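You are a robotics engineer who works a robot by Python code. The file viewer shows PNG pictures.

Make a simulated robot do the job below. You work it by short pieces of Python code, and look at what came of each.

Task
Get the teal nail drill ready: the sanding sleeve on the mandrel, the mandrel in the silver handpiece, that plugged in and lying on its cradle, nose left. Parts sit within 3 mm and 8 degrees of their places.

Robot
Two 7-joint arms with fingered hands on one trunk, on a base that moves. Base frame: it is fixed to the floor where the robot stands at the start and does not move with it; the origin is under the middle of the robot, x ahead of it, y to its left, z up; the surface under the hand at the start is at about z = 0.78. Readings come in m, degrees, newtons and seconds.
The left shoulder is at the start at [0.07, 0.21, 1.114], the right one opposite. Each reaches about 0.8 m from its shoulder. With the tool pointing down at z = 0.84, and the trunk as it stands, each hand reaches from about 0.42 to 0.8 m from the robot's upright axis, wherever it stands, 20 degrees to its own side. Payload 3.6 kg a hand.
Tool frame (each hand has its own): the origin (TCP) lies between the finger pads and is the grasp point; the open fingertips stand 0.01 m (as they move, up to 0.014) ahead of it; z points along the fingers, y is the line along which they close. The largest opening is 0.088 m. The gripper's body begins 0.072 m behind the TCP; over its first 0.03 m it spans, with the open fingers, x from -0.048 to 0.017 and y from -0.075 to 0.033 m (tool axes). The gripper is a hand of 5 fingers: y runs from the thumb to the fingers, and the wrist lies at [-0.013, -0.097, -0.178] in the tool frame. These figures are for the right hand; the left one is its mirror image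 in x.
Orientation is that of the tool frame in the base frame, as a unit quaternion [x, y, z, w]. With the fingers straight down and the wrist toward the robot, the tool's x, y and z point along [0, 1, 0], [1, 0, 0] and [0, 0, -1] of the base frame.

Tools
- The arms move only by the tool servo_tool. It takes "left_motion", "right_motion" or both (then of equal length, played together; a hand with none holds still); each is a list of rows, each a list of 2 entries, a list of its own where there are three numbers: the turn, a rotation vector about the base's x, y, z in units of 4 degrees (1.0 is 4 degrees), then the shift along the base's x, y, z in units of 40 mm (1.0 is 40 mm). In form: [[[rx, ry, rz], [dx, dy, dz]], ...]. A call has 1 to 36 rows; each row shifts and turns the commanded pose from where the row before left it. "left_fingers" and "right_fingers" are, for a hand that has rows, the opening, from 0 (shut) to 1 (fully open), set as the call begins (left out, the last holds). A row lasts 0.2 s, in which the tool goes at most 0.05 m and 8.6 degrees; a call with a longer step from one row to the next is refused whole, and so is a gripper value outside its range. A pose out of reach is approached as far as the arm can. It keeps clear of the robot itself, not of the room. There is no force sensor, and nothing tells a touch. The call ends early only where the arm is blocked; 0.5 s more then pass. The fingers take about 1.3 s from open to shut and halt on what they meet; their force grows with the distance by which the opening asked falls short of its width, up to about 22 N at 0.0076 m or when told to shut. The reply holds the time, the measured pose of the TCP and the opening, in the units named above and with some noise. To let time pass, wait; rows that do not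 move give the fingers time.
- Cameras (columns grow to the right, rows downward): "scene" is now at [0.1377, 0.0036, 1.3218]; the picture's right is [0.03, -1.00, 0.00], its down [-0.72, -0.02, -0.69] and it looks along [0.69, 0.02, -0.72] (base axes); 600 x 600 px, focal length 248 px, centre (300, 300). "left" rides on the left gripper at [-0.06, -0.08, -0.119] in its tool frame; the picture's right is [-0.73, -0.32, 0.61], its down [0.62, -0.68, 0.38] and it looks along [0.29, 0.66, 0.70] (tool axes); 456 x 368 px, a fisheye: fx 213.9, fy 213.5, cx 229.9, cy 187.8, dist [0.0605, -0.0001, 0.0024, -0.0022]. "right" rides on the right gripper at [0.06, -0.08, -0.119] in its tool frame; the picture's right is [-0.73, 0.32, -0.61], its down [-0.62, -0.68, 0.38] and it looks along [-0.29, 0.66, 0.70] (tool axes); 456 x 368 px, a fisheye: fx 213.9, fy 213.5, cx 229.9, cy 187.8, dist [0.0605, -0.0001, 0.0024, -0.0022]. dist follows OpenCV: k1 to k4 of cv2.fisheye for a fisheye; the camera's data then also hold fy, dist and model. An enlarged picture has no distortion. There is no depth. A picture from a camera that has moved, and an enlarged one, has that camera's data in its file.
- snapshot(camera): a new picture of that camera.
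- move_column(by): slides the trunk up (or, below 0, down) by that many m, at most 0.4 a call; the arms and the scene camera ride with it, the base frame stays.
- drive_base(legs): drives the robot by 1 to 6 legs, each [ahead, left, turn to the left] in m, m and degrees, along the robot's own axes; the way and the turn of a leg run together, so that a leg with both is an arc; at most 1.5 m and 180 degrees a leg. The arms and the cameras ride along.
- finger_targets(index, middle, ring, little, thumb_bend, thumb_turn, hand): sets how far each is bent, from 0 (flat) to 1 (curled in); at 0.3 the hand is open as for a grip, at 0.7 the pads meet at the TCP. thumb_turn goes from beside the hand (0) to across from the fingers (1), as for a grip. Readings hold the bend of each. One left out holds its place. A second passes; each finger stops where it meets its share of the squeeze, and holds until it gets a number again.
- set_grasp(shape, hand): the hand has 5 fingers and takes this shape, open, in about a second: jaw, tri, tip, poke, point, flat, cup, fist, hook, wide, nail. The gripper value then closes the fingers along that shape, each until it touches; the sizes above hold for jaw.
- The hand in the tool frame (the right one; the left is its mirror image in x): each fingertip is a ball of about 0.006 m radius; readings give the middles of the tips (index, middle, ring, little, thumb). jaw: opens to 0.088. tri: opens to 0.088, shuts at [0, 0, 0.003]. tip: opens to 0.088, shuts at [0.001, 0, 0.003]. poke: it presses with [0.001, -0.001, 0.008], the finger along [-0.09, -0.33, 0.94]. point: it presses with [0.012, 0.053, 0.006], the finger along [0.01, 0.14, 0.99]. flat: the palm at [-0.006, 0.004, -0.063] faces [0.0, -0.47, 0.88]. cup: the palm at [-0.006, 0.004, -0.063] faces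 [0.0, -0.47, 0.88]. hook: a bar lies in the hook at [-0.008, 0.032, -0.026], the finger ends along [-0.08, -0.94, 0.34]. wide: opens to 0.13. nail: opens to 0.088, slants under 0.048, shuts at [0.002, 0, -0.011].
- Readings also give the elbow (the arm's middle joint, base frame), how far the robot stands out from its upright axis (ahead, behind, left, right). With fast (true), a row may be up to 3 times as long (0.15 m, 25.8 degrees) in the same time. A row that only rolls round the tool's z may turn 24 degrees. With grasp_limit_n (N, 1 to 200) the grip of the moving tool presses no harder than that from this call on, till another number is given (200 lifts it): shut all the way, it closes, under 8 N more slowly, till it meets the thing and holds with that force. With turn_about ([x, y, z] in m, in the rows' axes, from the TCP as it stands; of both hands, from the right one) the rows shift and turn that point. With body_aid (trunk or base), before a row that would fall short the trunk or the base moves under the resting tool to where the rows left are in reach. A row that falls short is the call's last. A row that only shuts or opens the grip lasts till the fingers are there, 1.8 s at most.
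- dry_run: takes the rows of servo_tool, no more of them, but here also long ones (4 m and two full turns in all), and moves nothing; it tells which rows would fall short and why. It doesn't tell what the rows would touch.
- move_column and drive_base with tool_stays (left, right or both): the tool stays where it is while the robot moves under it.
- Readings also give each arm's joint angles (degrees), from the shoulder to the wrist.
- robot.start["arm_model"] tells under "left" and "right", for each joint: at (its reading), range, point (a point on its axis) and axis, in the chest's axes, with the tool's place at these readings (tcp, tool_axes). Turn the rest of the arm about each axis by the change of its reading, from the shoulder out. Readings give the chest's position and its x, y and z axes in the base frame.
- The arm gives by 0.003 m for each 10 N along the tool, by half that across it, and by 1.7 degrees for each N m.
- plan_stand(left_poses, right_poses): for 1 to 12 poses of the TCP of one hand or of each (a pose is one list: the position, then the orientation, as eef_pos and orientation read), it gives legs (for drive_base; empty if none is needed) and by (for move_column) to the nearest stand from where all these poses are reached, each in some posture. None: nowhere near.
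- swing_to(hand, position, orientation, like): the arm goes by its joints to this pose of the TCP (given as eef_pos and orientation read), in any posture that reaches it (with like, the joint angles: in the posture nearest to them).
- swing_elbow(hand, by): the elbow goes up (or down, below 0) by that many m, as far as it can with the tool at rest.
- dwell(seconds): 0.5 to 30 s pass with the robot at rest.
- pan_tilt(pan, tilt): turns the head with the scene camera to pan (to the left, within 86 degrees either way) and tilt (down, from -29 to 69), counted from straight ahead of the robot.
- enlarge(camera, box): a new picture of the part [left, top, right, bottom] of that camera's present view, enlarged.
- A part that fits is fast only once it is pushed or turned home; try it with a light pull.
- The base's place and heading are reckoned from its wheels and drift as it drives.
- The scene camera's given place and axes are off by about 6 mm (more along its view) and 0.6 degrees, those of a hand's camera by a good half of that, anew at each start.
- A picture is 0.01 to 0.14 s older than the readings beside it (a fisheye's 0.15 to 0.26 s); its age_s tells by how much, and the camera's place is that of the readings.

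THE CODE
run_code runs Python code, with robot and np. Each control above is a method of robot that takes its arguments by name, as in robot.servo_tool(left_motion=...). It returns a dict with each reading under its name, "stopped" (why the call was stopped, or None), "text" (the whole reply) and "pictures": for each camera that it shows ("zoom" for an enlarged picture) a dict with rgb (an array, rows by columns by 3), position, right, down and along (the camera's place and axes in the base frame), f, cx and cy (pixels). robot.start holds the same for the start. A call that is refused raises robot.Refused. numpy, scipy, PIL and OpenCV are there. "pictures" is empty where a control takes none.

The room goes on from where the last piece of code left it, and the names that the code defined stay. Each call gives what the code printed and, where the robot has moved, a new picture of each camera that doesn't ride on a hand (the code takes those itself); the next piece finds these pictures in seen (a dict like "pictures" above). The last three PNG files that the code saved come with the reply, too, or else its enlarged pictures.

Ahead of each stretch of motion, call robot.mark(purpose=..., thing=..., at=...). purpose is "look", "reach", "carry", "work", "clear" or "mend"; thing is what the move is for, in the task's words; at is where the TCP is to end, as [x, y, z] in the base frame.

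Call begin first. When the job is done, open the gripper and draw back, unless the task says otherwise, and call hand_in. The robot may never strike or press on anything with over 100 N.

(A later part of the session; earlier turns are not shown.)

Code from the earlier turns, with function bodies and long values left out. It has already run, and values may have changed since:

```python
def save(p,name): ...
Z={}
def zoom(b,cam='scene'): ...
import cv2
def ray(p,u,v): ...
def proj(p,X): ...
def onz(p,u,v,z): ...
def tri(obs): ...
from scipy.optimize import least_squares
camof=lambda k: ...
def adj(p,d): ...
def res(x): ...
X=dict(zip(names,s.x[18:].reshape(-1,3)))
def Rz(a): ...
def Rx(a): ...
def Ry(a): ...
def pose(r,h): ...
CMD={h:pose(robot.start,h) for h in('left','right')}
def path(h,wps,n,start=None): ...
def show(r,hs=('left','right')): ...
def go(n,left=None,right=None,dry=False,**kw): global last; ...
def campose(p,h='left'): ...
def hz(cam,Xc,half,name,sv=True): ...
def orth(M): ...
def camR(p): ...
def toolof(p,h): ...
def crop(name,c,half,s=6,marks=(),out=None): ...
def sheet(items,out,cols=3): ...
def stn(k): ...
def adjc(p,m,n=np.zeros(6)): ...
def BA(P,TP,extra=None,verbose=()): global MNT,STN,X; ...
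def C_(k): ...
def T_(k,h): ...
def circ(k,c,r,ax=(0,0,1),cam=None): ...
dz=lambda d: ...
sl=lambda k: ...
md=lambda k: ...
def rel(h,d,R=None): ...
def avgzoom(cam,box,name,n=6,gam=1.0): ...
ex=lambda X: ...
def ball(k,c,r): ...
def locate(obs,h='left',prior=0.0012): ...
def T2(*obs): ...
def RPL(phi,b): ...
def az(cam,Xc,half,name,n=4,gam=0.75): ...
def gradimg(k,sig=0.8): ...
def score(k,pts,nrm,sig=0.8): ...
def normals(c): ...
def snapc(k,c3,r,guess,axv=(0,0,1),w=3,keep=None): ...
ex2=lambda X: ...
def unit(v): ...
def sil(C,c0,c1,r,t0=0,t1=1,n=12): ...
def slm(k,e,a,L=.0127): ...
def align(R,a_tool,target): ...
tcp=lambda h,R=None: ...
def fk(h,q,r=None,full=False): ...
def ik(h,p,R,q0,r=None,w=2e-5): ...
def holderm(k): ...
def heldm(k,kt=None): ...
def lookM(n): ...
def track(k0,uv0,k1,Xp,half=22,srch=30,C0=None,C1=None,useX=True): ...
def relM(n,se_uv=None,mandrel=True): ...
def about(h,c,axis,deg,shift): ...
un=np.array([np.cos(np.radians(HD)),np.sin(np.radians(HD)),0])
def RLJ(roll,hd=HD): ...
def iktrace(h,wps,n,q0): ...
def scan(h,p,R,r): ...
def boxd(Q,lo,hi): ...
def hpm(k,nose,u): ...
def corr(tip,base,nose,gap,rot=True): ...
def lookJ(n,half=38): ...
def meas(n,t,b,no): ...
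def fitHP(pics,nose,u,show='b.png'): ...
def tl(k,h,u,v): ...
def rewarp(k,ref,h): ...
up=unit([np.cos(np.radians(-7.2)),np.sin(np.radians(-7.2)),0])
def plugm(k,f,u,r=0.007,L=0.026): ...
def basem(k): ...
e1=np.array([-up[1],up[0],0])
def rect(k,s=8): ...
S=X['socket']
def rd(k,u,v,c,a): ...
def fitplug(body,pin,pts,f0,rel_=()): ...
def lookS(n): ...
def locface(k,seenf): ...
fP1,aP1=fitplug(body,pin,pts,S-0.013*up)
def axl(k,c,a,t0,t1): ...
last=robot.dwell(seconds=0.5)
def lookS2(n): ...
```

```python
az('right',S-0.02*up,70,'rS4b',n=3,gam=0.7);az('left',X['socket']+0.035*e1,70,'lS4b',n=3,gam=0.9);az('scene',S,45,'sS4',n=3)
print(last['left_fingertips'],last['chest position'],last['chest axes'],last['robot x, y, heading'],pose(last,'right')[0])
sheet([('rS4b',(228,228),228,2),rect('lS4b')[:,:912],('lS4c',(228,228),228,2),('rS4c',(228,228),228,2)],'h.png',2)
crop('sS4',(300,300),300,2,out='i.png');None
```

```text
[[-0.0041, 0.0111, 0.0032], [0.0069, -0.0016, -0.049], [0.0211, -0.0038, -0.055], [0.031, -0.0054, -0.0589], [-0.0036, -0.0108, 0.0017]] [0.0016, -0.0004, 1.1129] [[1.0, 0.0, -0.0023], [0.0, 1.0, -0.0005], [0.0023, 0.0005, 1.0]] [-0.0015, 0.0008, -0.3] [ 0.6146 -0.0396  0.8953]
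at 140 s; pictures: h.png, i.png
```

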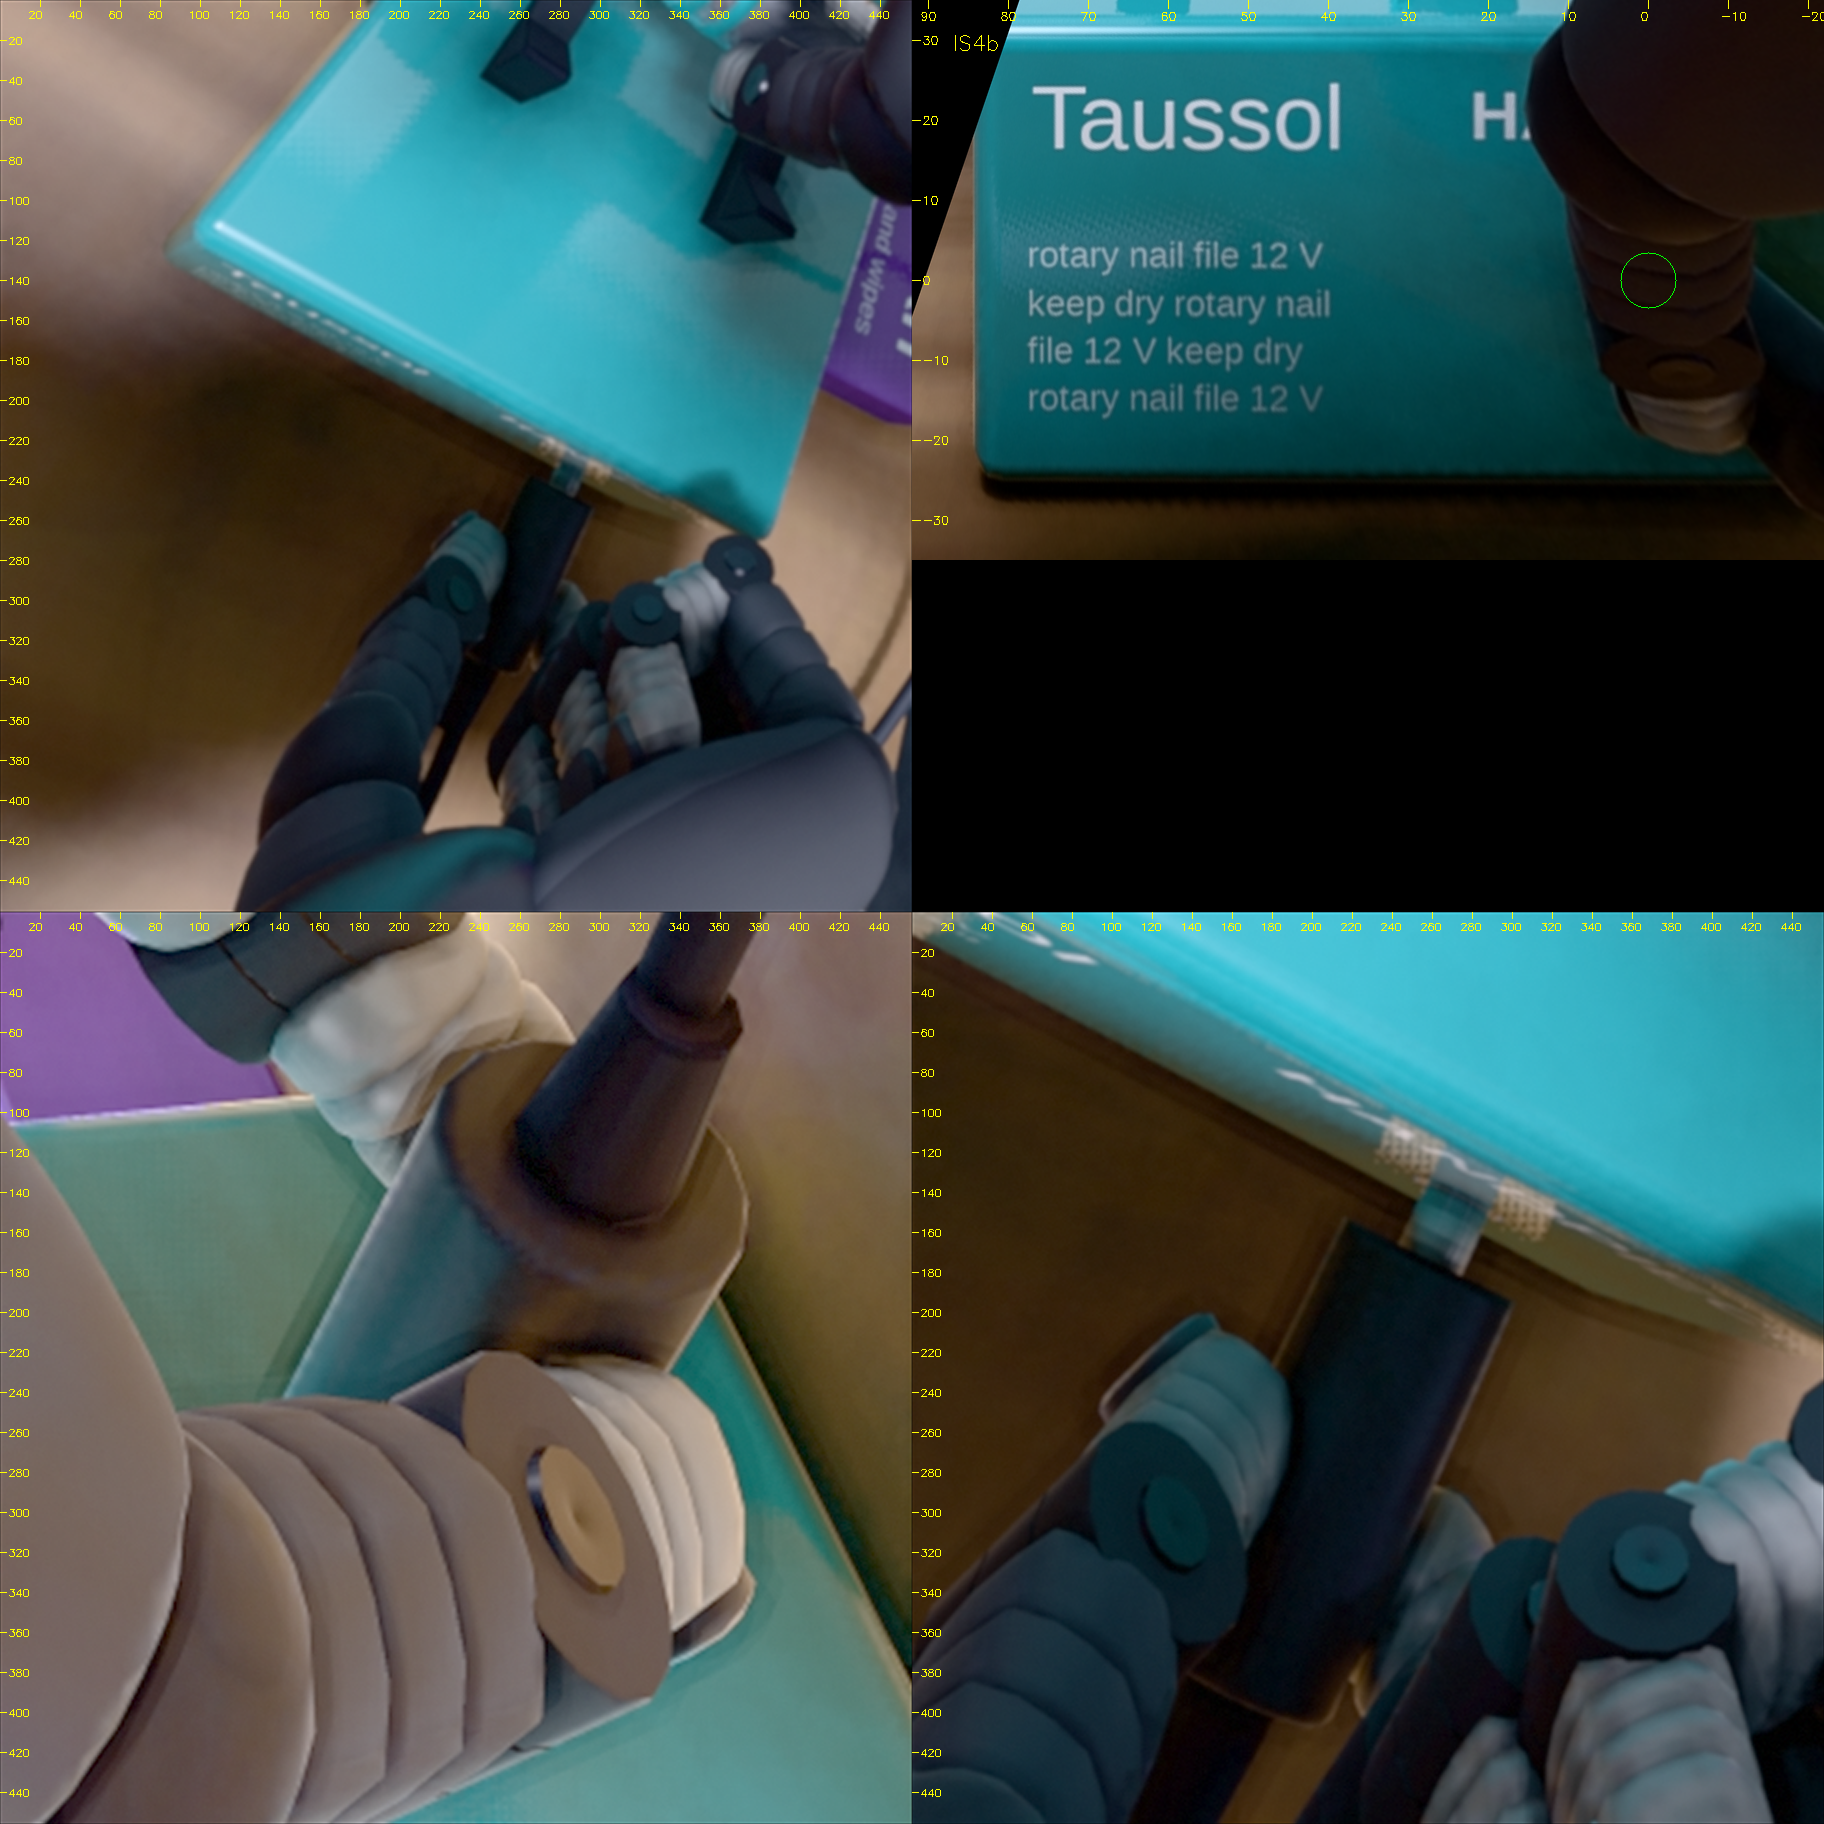

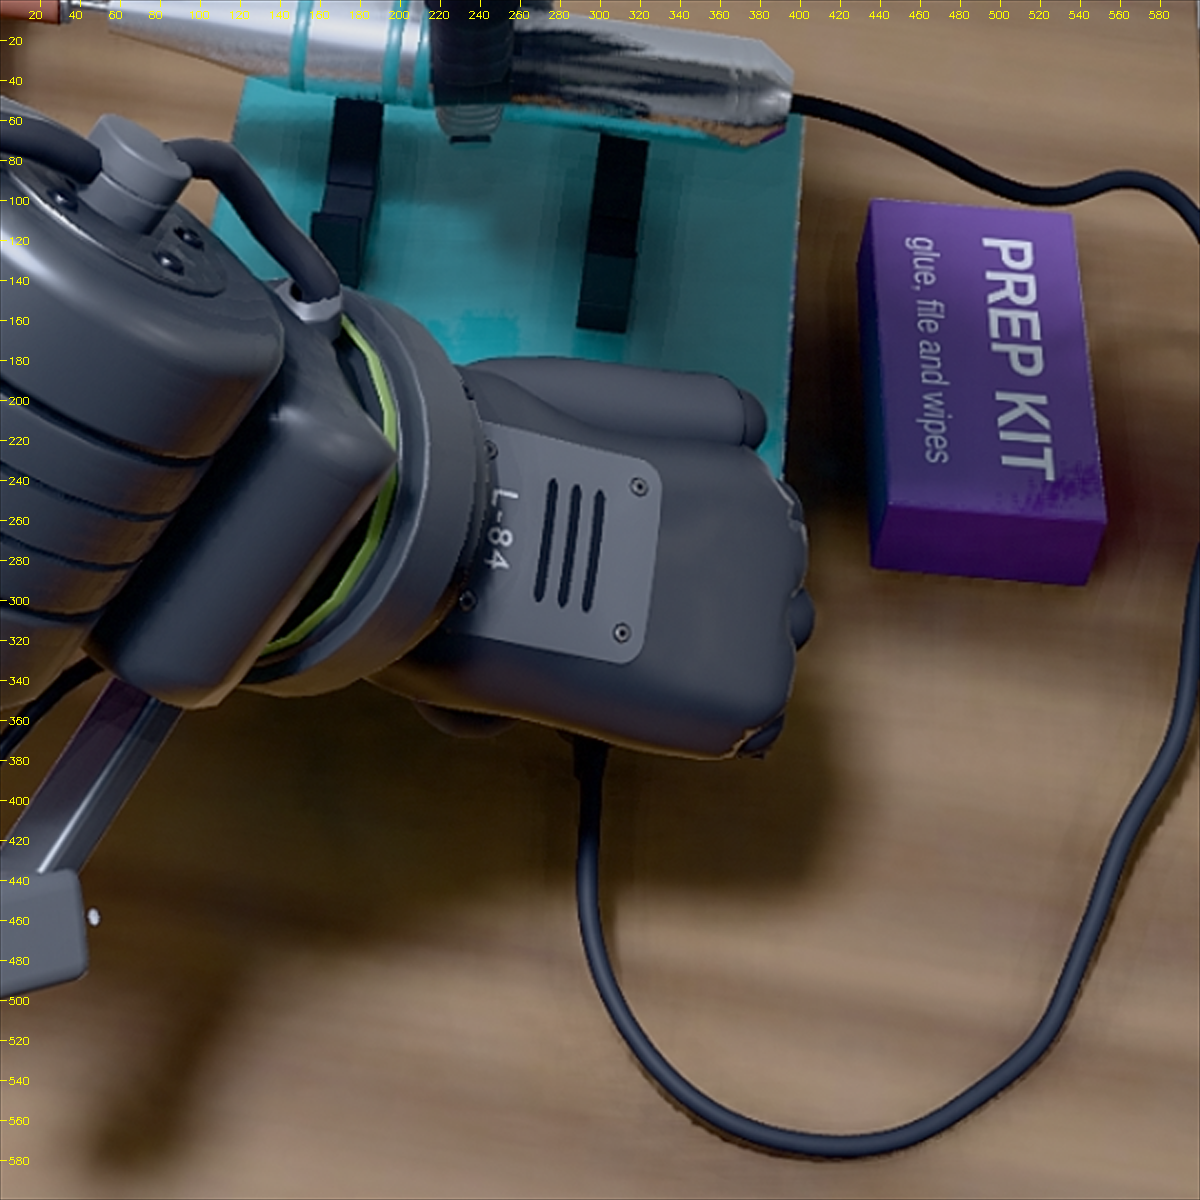

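```python
locface('lS4b',dict(Hb=(561,138),Ht=(561,92),Tt=(120,86),lb=(428,149),r4=(117,410),V4=(402,410)))
rw=rewarp('rS0c','rS4c','right');Z['tmp']=dict(rgb=rw)
a_=cv2.cvtColor(Z['rS4c']['rgb'],cv2.COLOR_RGB2GRAY).astype(np.float32);b_=cv2.cvtColor(rw,cv2.COLOR_RGB2GRAY).astype(np.float32)
m=cv2.matchTemplate(a_[50:130,150:260],b_[68:105,185:240],cv2.TM_CCOEFF_NORMED);_,mx,_,loc=cv2.minMaxLoc(m);sh=np.array([150+loc[0]-185,50+loc[1]-68]);print(mx,sh)
STN[stn('rS4c')]=STN[stn('rS0c')].copy()
Zs=dict(Z['rS4c']);
def wpt(k,ref,uv):
    def M(z):
        f=z['full'];B=np.array([f['right'],f['down'],f['along']]);A=np.array([z['right'],z['down'],z['along']])
        return np.array([[z['f'],0,z['cx']],[0,z.get('fy',z['f']),z['cy']],[0,0,1]])@A@B.T
    q=M(Z[ref])@np.linalg.inv(M(Z[k]))@np.r_[uv,1];return q[:2]/q[2]
sp=wpt('rS0c','rS4c',(299.3,92))+sh;print(sp)
locate([('rS4c',S,*sp,0.7)],'right',prior=0.002)
body=[('lS4c',*p) for p in[(142,240),(180,168),(218,93),(336,226),(368,172)]]+[('rS4c',*p) for p in[(214,158),(198,192),(183,223),(298,198),(281,243),(262,284),(213,396)]]
pin=[('rS4c',*p) for p in[(245,163),(252,148),(277,176),(286,155)]]
pts=[('rS4c',258,174,0,1),('lS4c',343,45,-0.0355,2),('lS4c',297,129,-0.0255,3)]
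fP4,aP4=fitplug(body,pin,pts,S-0.005*up)
for s_ in (0,-0.0174):
    t=fP4+aP4*s_-S;print(s_,t@up*1e3,t@e1*1e3,t[2]*1e3)
t=fP1+aP1*-0.0174-S;print('grip at S1',t@up*1e3,t@e1*1e3,t[2]*1e3)
```

```text
station [-0.3  4.2 -0.1] res [ 0.4  0.  -0.5  0.3 -0.8 -0.8 -0.3 -1.6  0.6  0.8  0.8  1.7]
0.3156851530075073 [-35  25]
[234.9556 171.9559]
station [ 6.9 -4.1  1.7] res [ 0.2 -0.1]
tip rel socket: along 11.2 left -8.0 up -7.9 mm; yaw -2.6 pitch(up) -0.3 sd [0.12 0.1  0.18 0.31 0.47 0.03 0.05] [0.87 0.29] 
res [ 2.1  0.1 -0.4  4.2  2.9 -0.8 -2.9 -4.3 -4.   1.4  1.2  4.4  0.8  1.4  0.3 -1.2  2.  -2.1 -1.  -1.9  2.2 -6.8  5.8  1.9]
0 1.7384615196031703 -7.546737516619855 -7.8826170962864595
-0.0174 -15.641419299359166 -6.7137799871210335 -7.80564649984139
grip at S1 -30.016528431221897 0.564462577934382 -0.8132858097746887
at 140 s; pictures: none, as the robot has not moved
```

```python
STN.pop(stn('rS4c'));locate([('rS4c',S,272.4,141.8,0.7)],'right',prior=0.002)
fP4,aP4=fitplug(body,pin,pts,S-0.005*up)
for s_ in (0.0047,0,-0.0174):
    t=fP4+aP4*s_-S;print(s_,t@up*1e3,t@e1*1e3,t[2]*1e3)
sheet([(k,(228,228),228,2,plugm(k,fP4,aP4,0.0072,0.025)+[circ(k,S,0.0035,up),axl(k,S,up,-0.04,0),axl(k,fP4,aP4,-0.035,0.005)]) for k in('lS4c','rS4c')],'j.png',2)
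```

```text
station [ 2.1 -0.5  0.2] res [ 0. -0.]
tip rel socket: along 5.3 left -0.9 up -1.2 mm; yaw -0.2 pitch(up) 2.3 sd [0.12 0.11 0.22 0.34 0.55 0.03 0.05] [0.46 0.2 ] 
res [ 0.6 -0.5 -0.2  1.4  0.4  0.3 -0.8 -1.2 -2.3  1.9  0.7  1.6  0.2  0.4  0.6 -0.3  1.1 -0.8 -0.7 -0.6  0.8 -3.3  3.1  1.4]
0.0047 0.5062796087992847 -0.8741544680548606 -1.3994355742174003
0 -4.18970198177313 -0.8470980262015061 -1.5918539983846847
-0.0174 -21.574825317083867 -0.7469316244465437 -2.3042115687059717
at 140 s; pictures: j.png
```

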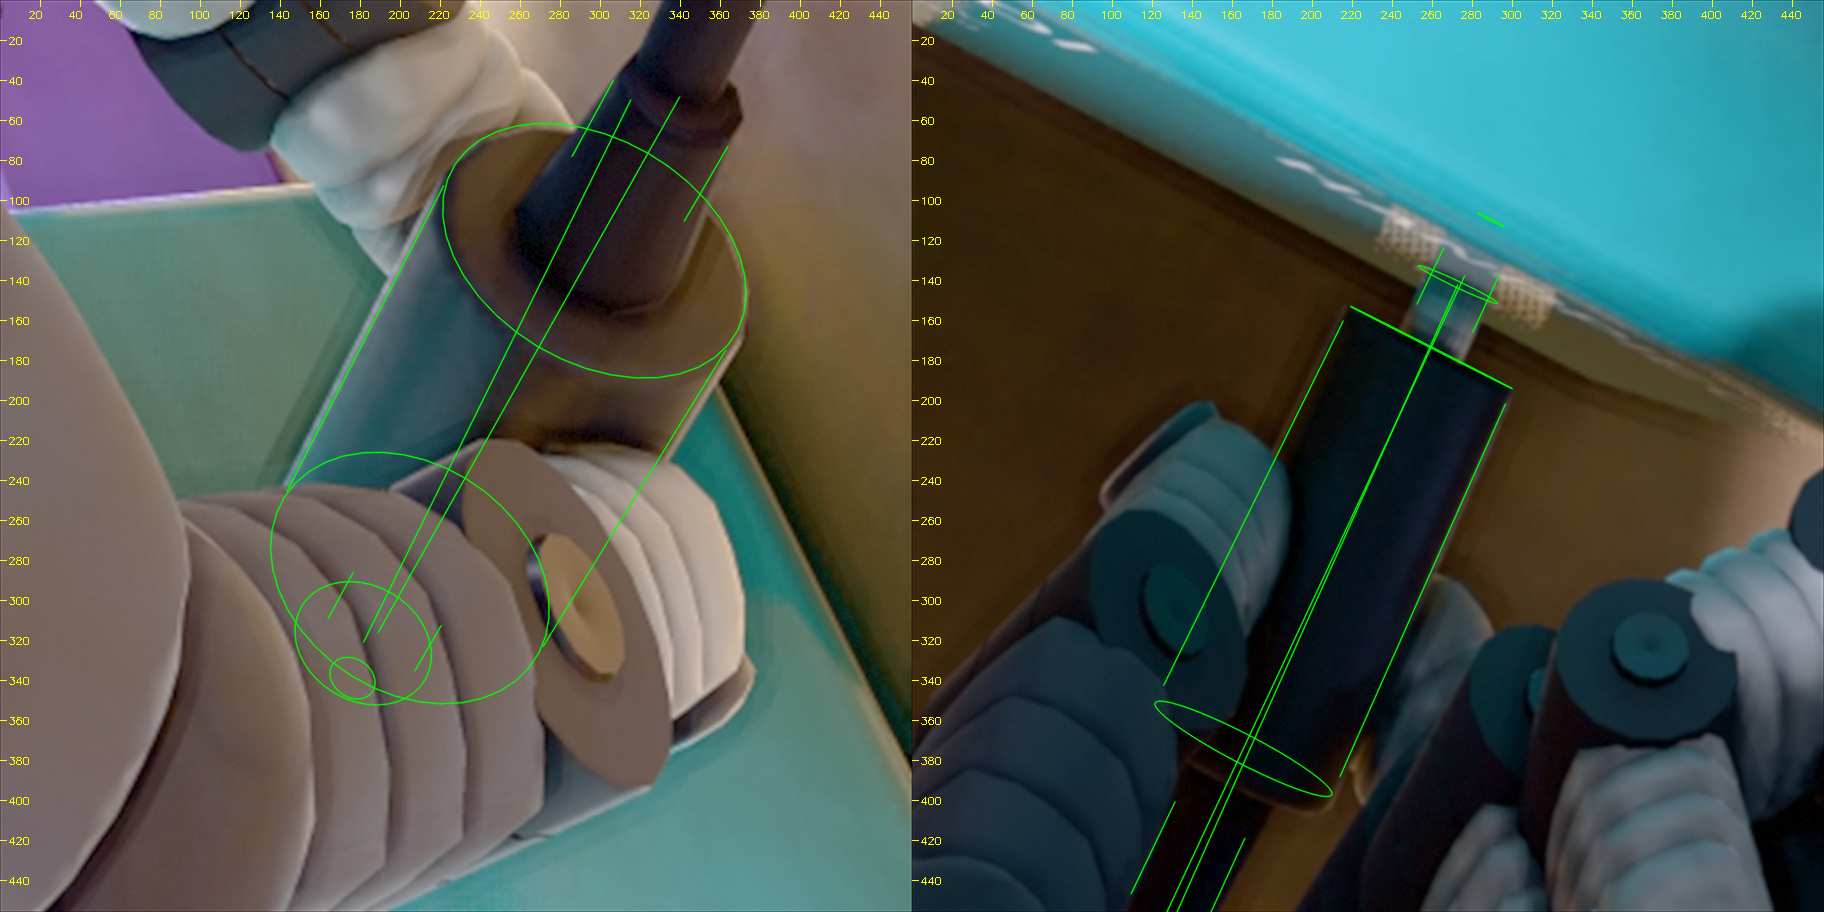

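```python
go(4,left=[rel('left',[0,0,0.0028])])
print(last['left_fingertips'])
lookS2(5)
```

```text
t 140.7 stopped None
left [ 0.5288 -0.0659  0.8152] err mm [-2.5  0.4  0.4] deg [ 0.16  0.15 -0.07] gap 0.0113 q [102.0, 12.2, -132.2, 96.5, 25.7, -11.2, 36.6]
[[-0.0041, 0.0111, 0.0032], [0.0069, -0.0016, -0.049], [0.0211, -0.0038, -0.055], [0.031, -0.0054, -0.0589], [-0.0036, -0.0108, 0.0017]]
at 141 s; pictures: scene, S5.png
```

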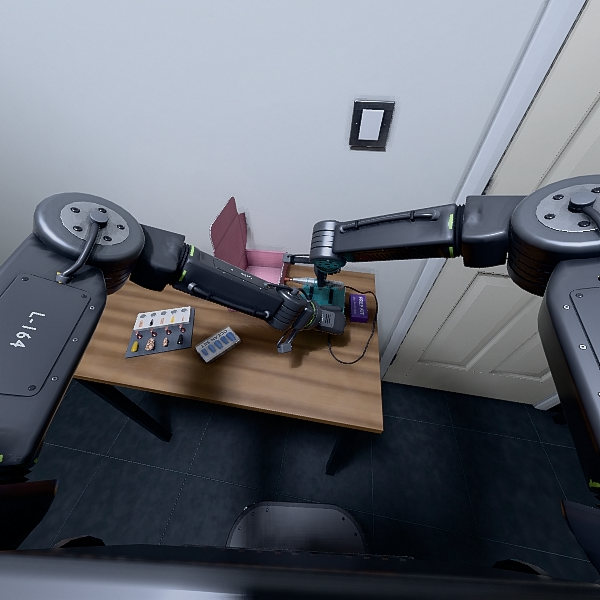

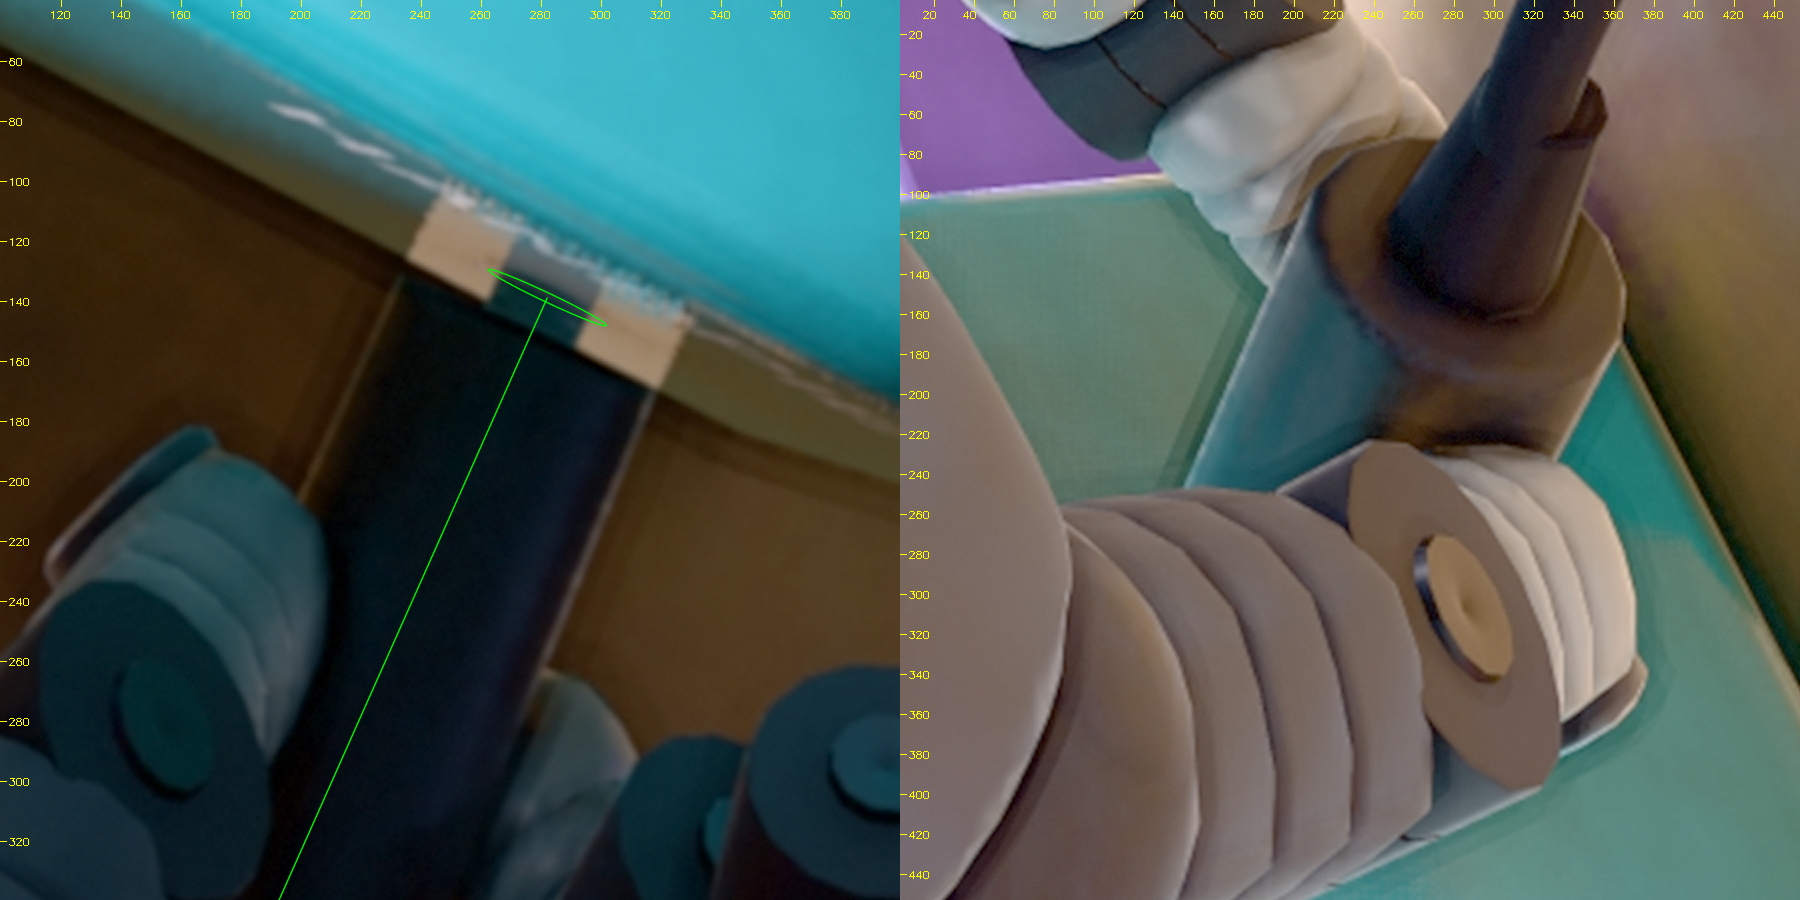

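```python
go(3,left=[rel('left',0.0038*up+[0,0,0.0003])])
print(last['left_fingertips'])
lookS2(6)
for k in ['rK3','rK4','rK5','rK6','rK7','rK8','rK9','rK10','rK11','rK12','rU1','rU2','rU3','rU4','rU5','rS1c','rS2c','rS3c','rS4c','rS5c','rS6c']:
    if k in Z:
        st=Z[k]['st'];print(k,st['left_fingertips'][0],st['left_fingertips'][4],'|',st['right_fingertips'][0],st['right_fingertips'][4])
```

```text
t 141.8 stopped None
left [ 0.5316 -0.0657  0.8143] err mm [-3.5  1.1 -0.8] deg [ 0.21  0.4  -0.18] gap 0.0113 q [102.2, 11.6, -132.6, 95.6, 26.2, -10.3, 36.7]
[[-0.0041, 0.0111, 0.0032], [0.0069, -0.0016, -0.049], [0.0211, -0.0038, -0.055], [0.031, -0.0054, -0.0589], [-0.0036, -0.0108, 0.0017]]
rK3 [-0.0036, 0.005, -0.0105] [-0.0016, -0.0092, -0.0109] | [0.0063, 0.0133, 0.0031] [-0.0012, -0.0158, 0.0023]
rK4 [-0.0036, 0.005, -0.0105] [-0.0025, -0.0097, -0.0111] | [0.0079, 0.0132, 0.0028] [-0.0004, -0.0155, 0.0018]
rK5 [-0.0036, 0.005, -0.0105] [-0.0025, -0.0097, -0.0111] | [0.0079, 0.0132, 0.0028] [-0.0004, -0.0155, 0.0018]
rK6 [-0.0036, 0.005, -0.0105] [-0.0025, -0.0097, -0.0111] | [0.0079, 0.0132, 0.0028] [-0.0004, -0.0155, 0.0018]
rK7 [-0.0036, 0.005, -0.0105] [-0.0025, -0.0097, -0.0111] | [0.0079, 0.0132, 0.0028] [-0.0015, -0.0161, 0.0016]
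rK8 [-0.0029, 0.0047, -0.0102] [-0.0025, -0.0097, -0.0111] | [0.0079, 0.0132, 0.0028] [0.0, -0.0168, 0.0022]
rK9 [-0.0029, 0.0047, -0.0102] [-0.0025, -0.0097, -0.0111] | [0.0079, 0.0132, 0.0028] [0.0, -0.0168, 0.0022]
rK10 [-0.0029, 0.0047, -0.0102] [-0.0025, -0.0097, -0.0111] | [0.0079, 0.0132, 0.0028] [-0.0009, -0.0156, 0.0016]
rK11 [-0.0029, 0.0047, -0.0102] [-0.0025, -0.0097, -0.0111] | [0.0084, 0.0125, 0.0035] [-0.0009, -0.0156, 0.0016]
rK12 [-0.0029, 0.0047, -0.0102] [-0.0025, -0.0097, -0.0111] | [0.0073, 0.0122, 0.0032] [0.001, -0.0157, 0.003]
rU1 [-0.004, 0.0046, -0.0103] [-0.0036, -0.0095, -0.0105] | [0.0073, 0.0122, 0.0032] [0.001, -0.0157, 0.003]
rU2 [-0.004, 0.0046, -0.0103] [-0.0036, -0.0095, -0.0105] | [0.0073, 0.0122, 0.0032] [0.001, -0.0157, 0.003]
rU3 [-0.004, 0.0046, -0.0103] [-0.0022, -0.0093, -0.0108] | [0.0073, 0.0122, 0.0032] [-0.002, -0.0157, 0.0022]
rU4 [-0.004, 0.0046, -0.0103] [-0.0022, -0.0093, -0.0108] | [0.0073, 0.0122, 0.0032] [0.0001, -0.0157, 0.002]
rU5 [0.0001, 0.0479, 0.0019] [0.0002, -0.0479, 0.0022] | [0.0068, 0.0132, 0.0026] [0.0017, -0.0159, 0.0015]
rS1c [0.0001, 0.0121, 0.0032] [0.0009, -0.0114, 0.0019] | [0.0083, 0.0129, 0.0028] [0.0013, -0.0161, 0.0016]
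rS2c [0.0001, 0.0121, 0.0032] [0.0009, -0.0114, 0.0019] | [0.0057, 0.0134, 0.0034] [0.0013, -0.0161, 0.0016]
rS3c [-0.0009, 0.0108, 0.0036] [-0.0002, -0.0105, 0.0027] | [0.0057, 0.0134, 0.0034] [0.0013, -0.0161, 0.0016]
rS4c [-0.0041, 0.0111, 0.0032] [-0.0036, -0.0108, 0.0017] | [0.0057, 0.0134, 0.0034] [0.0013, -0.0161, 0.0016]
rS5c [-0.0041, 0.0111, 0.0032] [-0.0036, -0.0108, 0.0017] | [0.0068, 0.0133, 0.0032] [0.0002, -0.0167, 0.0022]
rS6c [-0.0041, 0.0111, 0.0032] [-0.0036, -0.0108, 0.0017] | [0.0068, 0.0133, 0.0032] [0.0002, -0.0167, 0.0022]
at 142 s; pictures: scene, S6.png
```

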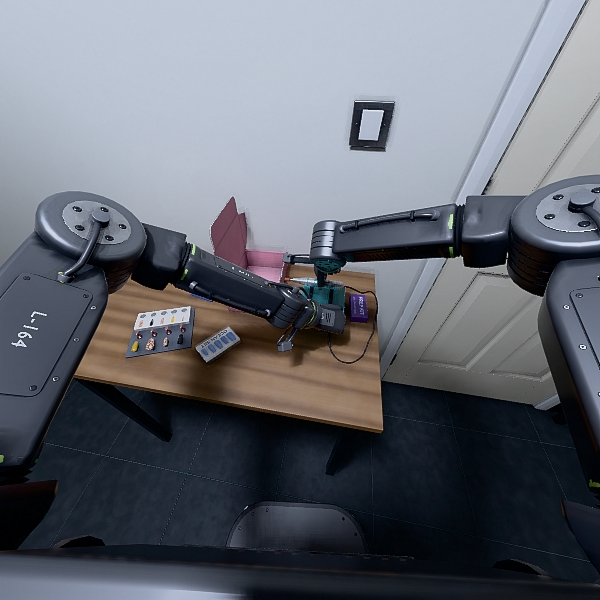

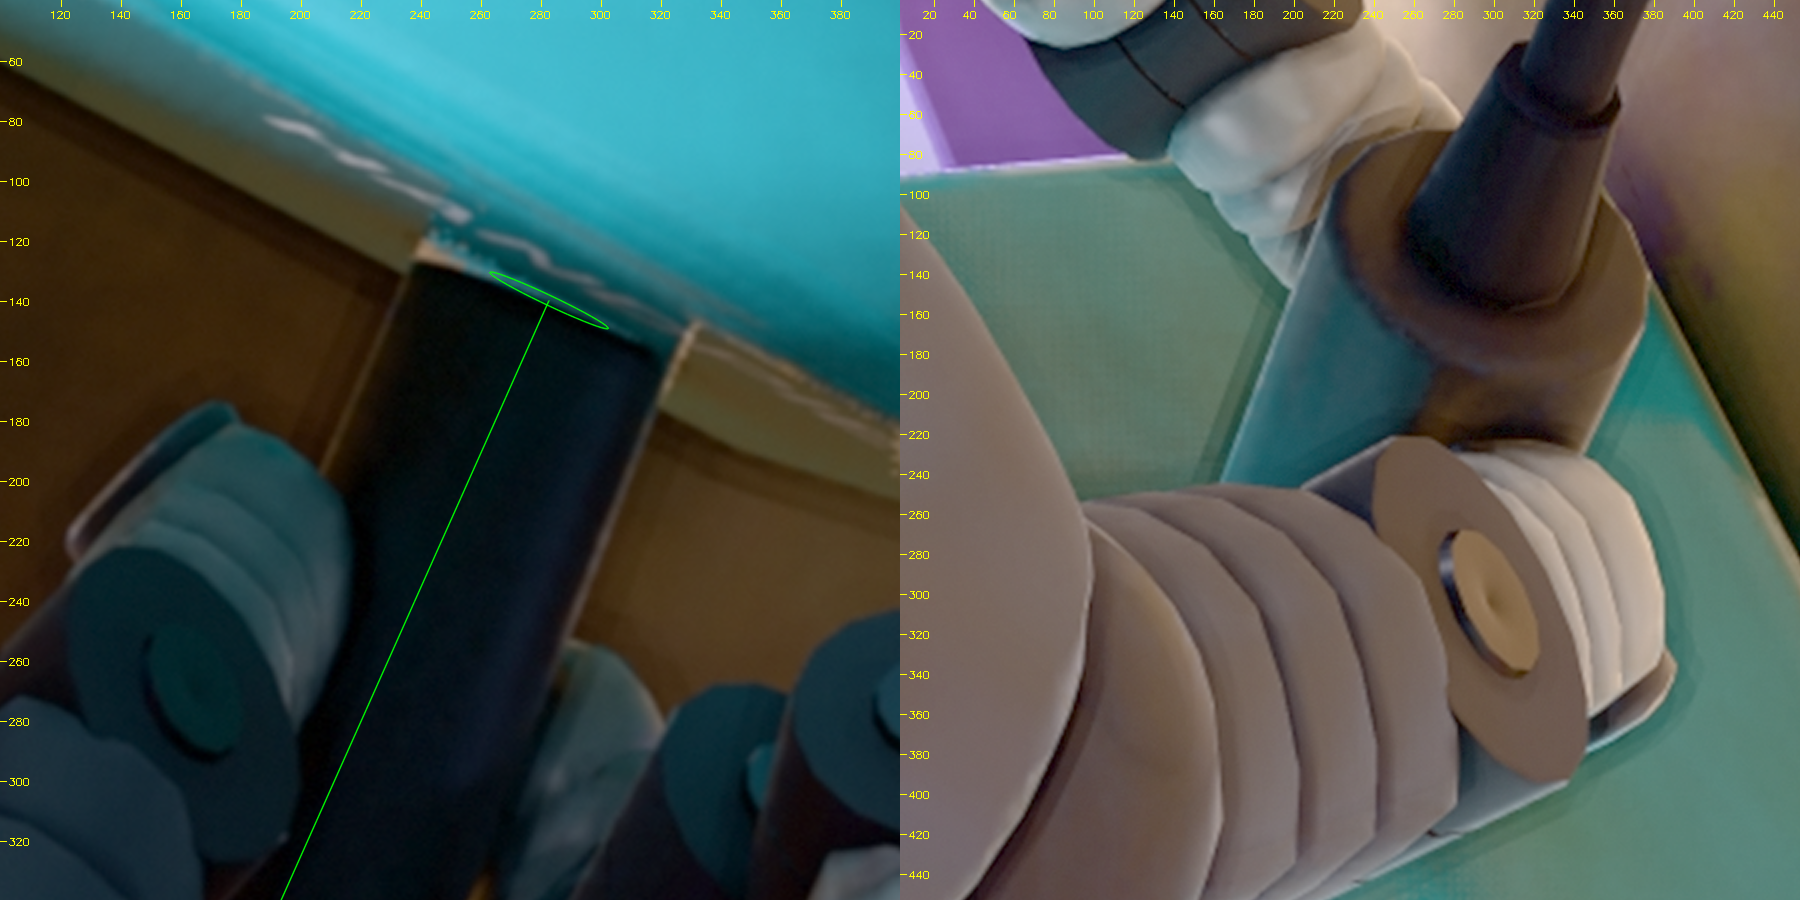

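```python
def flow(ka,kb,boxes):
    A=cv2.cvtColor(Z[ka]['full']['rgb'],cv2.COLOR_RGB2GRAY);B=cv2.cvtColor(Z[kb]['full']['rgb'],cv2.COLOR_RGB2GRAY)
    pts=np.array(boxes,np.float32).reshape(-1,1,2)
    q,st,er=cv2.calcOpticalFlowPyrLK(A,B,pts,None,winSize=(17,17),maxLevel=2,criteria=(3,60,0.001))
    return q.reshape(-1,2)
# static points seen by the right camera at the mandrel station
Wp=[X['tb_bl'],X['pk_br_top'],X['pk_fr_bot'],np.array([0.6325,-0.0112,0.8628]),np.array([0.4464,-0.0355,0.7875]),np.array([0.421,-0.032,0.7875])]
f0=Z['rU5']['full'];C5=adjc(f0,MNT['right']);px=[proj(C5,w) for w in Wp];print(np.round(px))
for k in ['rK6','rK7','rK8','rK9','rK10','rK11','rK12','rU1','rU2','rU3','rU4']:
    q=flow('rU5',k,px)
    s=least_squares(lambda n:np.concatenate([proj(adjc(f0,MNT['right'],np.r_[n,0,0,0]),w)-u for w,u in zip(Wp,q)]),np.zeros(3),x_scale=1e-3,loss='soft_l1',f_scale=0.2)
    print(k,'right hand moved (mm): along axis %.2f, ahead %.2f, up %.2f'%(s.x@un*1e3,s.x@up*1e3,s.x[2]*1e3),np.abs(s.fun).max().round(2))
```

```text
[[228. 116.]
 [222.  56.]
 [134. 144.]
 [243. 132.]
 [173. 309.]
 [162. 332.]]
rK6 right hand moved (mm): along axis -0.26, ahead 0.10, up -0.73 10.9
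rK7 right hand moved (mm): along axis -1.44, ahead 0.26, up -0.26 7.89
rK8 right hand moved (mm): along axis -2.07, ahead 0.40, up -0.32 3.64
rK9 right hand moved (mm): along axis -1.52, ahead 0.25, up -0.39 1.05
rK10 right hand moved (mm): along axis -2.40, ahead 0.36, up -0.66 3.68
rK11 right hand moved (mm): along axis -3.38, ahead 0.35, up -0.74 1.96
rK12 right hand moved (mm): along axis -3.01, ahead -0.03, up -0.26 16.91
rU1 right hand moved (mm): along axis 0.11, ahead -0.07, up 0.16 4.21
rU2 right hand moved (mm): along axis 0.11, ahead -0.01, up 0.01 1.85
rU3 right hand moved (mm): along axis -2.44, ahead 0.13, up 0.13 17.56
rU4 right hand moved (mm): along axis -1.64, ahead 0.18, up -0.18 16.64
at 142 s; pictures: none, as the robot has not moved
```

```python
p0,R0=CMD['left']
w=[(p0-0.004*up+[0,0,-0.0005],R0),(p0-0.022*up+[0,0,0.022],R0),(np.array([0.485,-0.035,0.85]),R0)]
Lm=[[[0,0,0],[0,0,0]]]+path('left',w,7)
print(robot.dry_run(left_motion=Lm)['text'])
robot.mark(purpose='clear',thing='plug',at=list(w[-1][0]))
last=robot.servo_tool(left_motion=Lm,left_fingers=0.36);CMD['left']=w[-1];show(last,['left','right'])
az('left',S-0.012*up,40,'lT0',n=3,gam=0.75);az('right',S-0.012*up,30,'rT0',n=3,gam=0.75)
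ME=pose(last,'right')[0]+0.0945*un-0.003*up-[0,0,0.002]
az('right',ME-0.015*un,34,'rT1',n=3,gam=0.85);az('scene',ME-0.05*un,50,'sT1',n=4)
sheet([('lT0',(228,228),228,2),('rT0',(228,228),228,2),('rT1',(228,228),228,2),('sT1',(300,300),228,2)],'T0.png',2)
```

```text
every row is in reach
left fingertips at the last pose, as now bent (base frame): [[0.481, -0.046, 0.845], [0.464, -0.03, 0.895], [0.473, -0.03, 0.907], [0.479, -0.029, 0.916], [0.485, -0.024, 0.846]]
t 144.9 stopped None
left [ 0.4863 -0.0353  0.8496] err mm [ 1.3 -0.3 -0.4] deg [ 0.08  0.05 -0.21] gap 0.0303 q [108.1, 20.5, -131.8, 112.4, 23.5, -17.5, 38.1]
right [ 0.6156 -0.0392  0.8944] err mm [ 5.2  1.5 -2.6] deg [ 0.17  0.15 -0.06] gap 0.0152 q [107.3, 14.8, -122.2, 86.2, 68.6, -57.6, 90.1]
at 145 s; pictures: scene, T0.png
```

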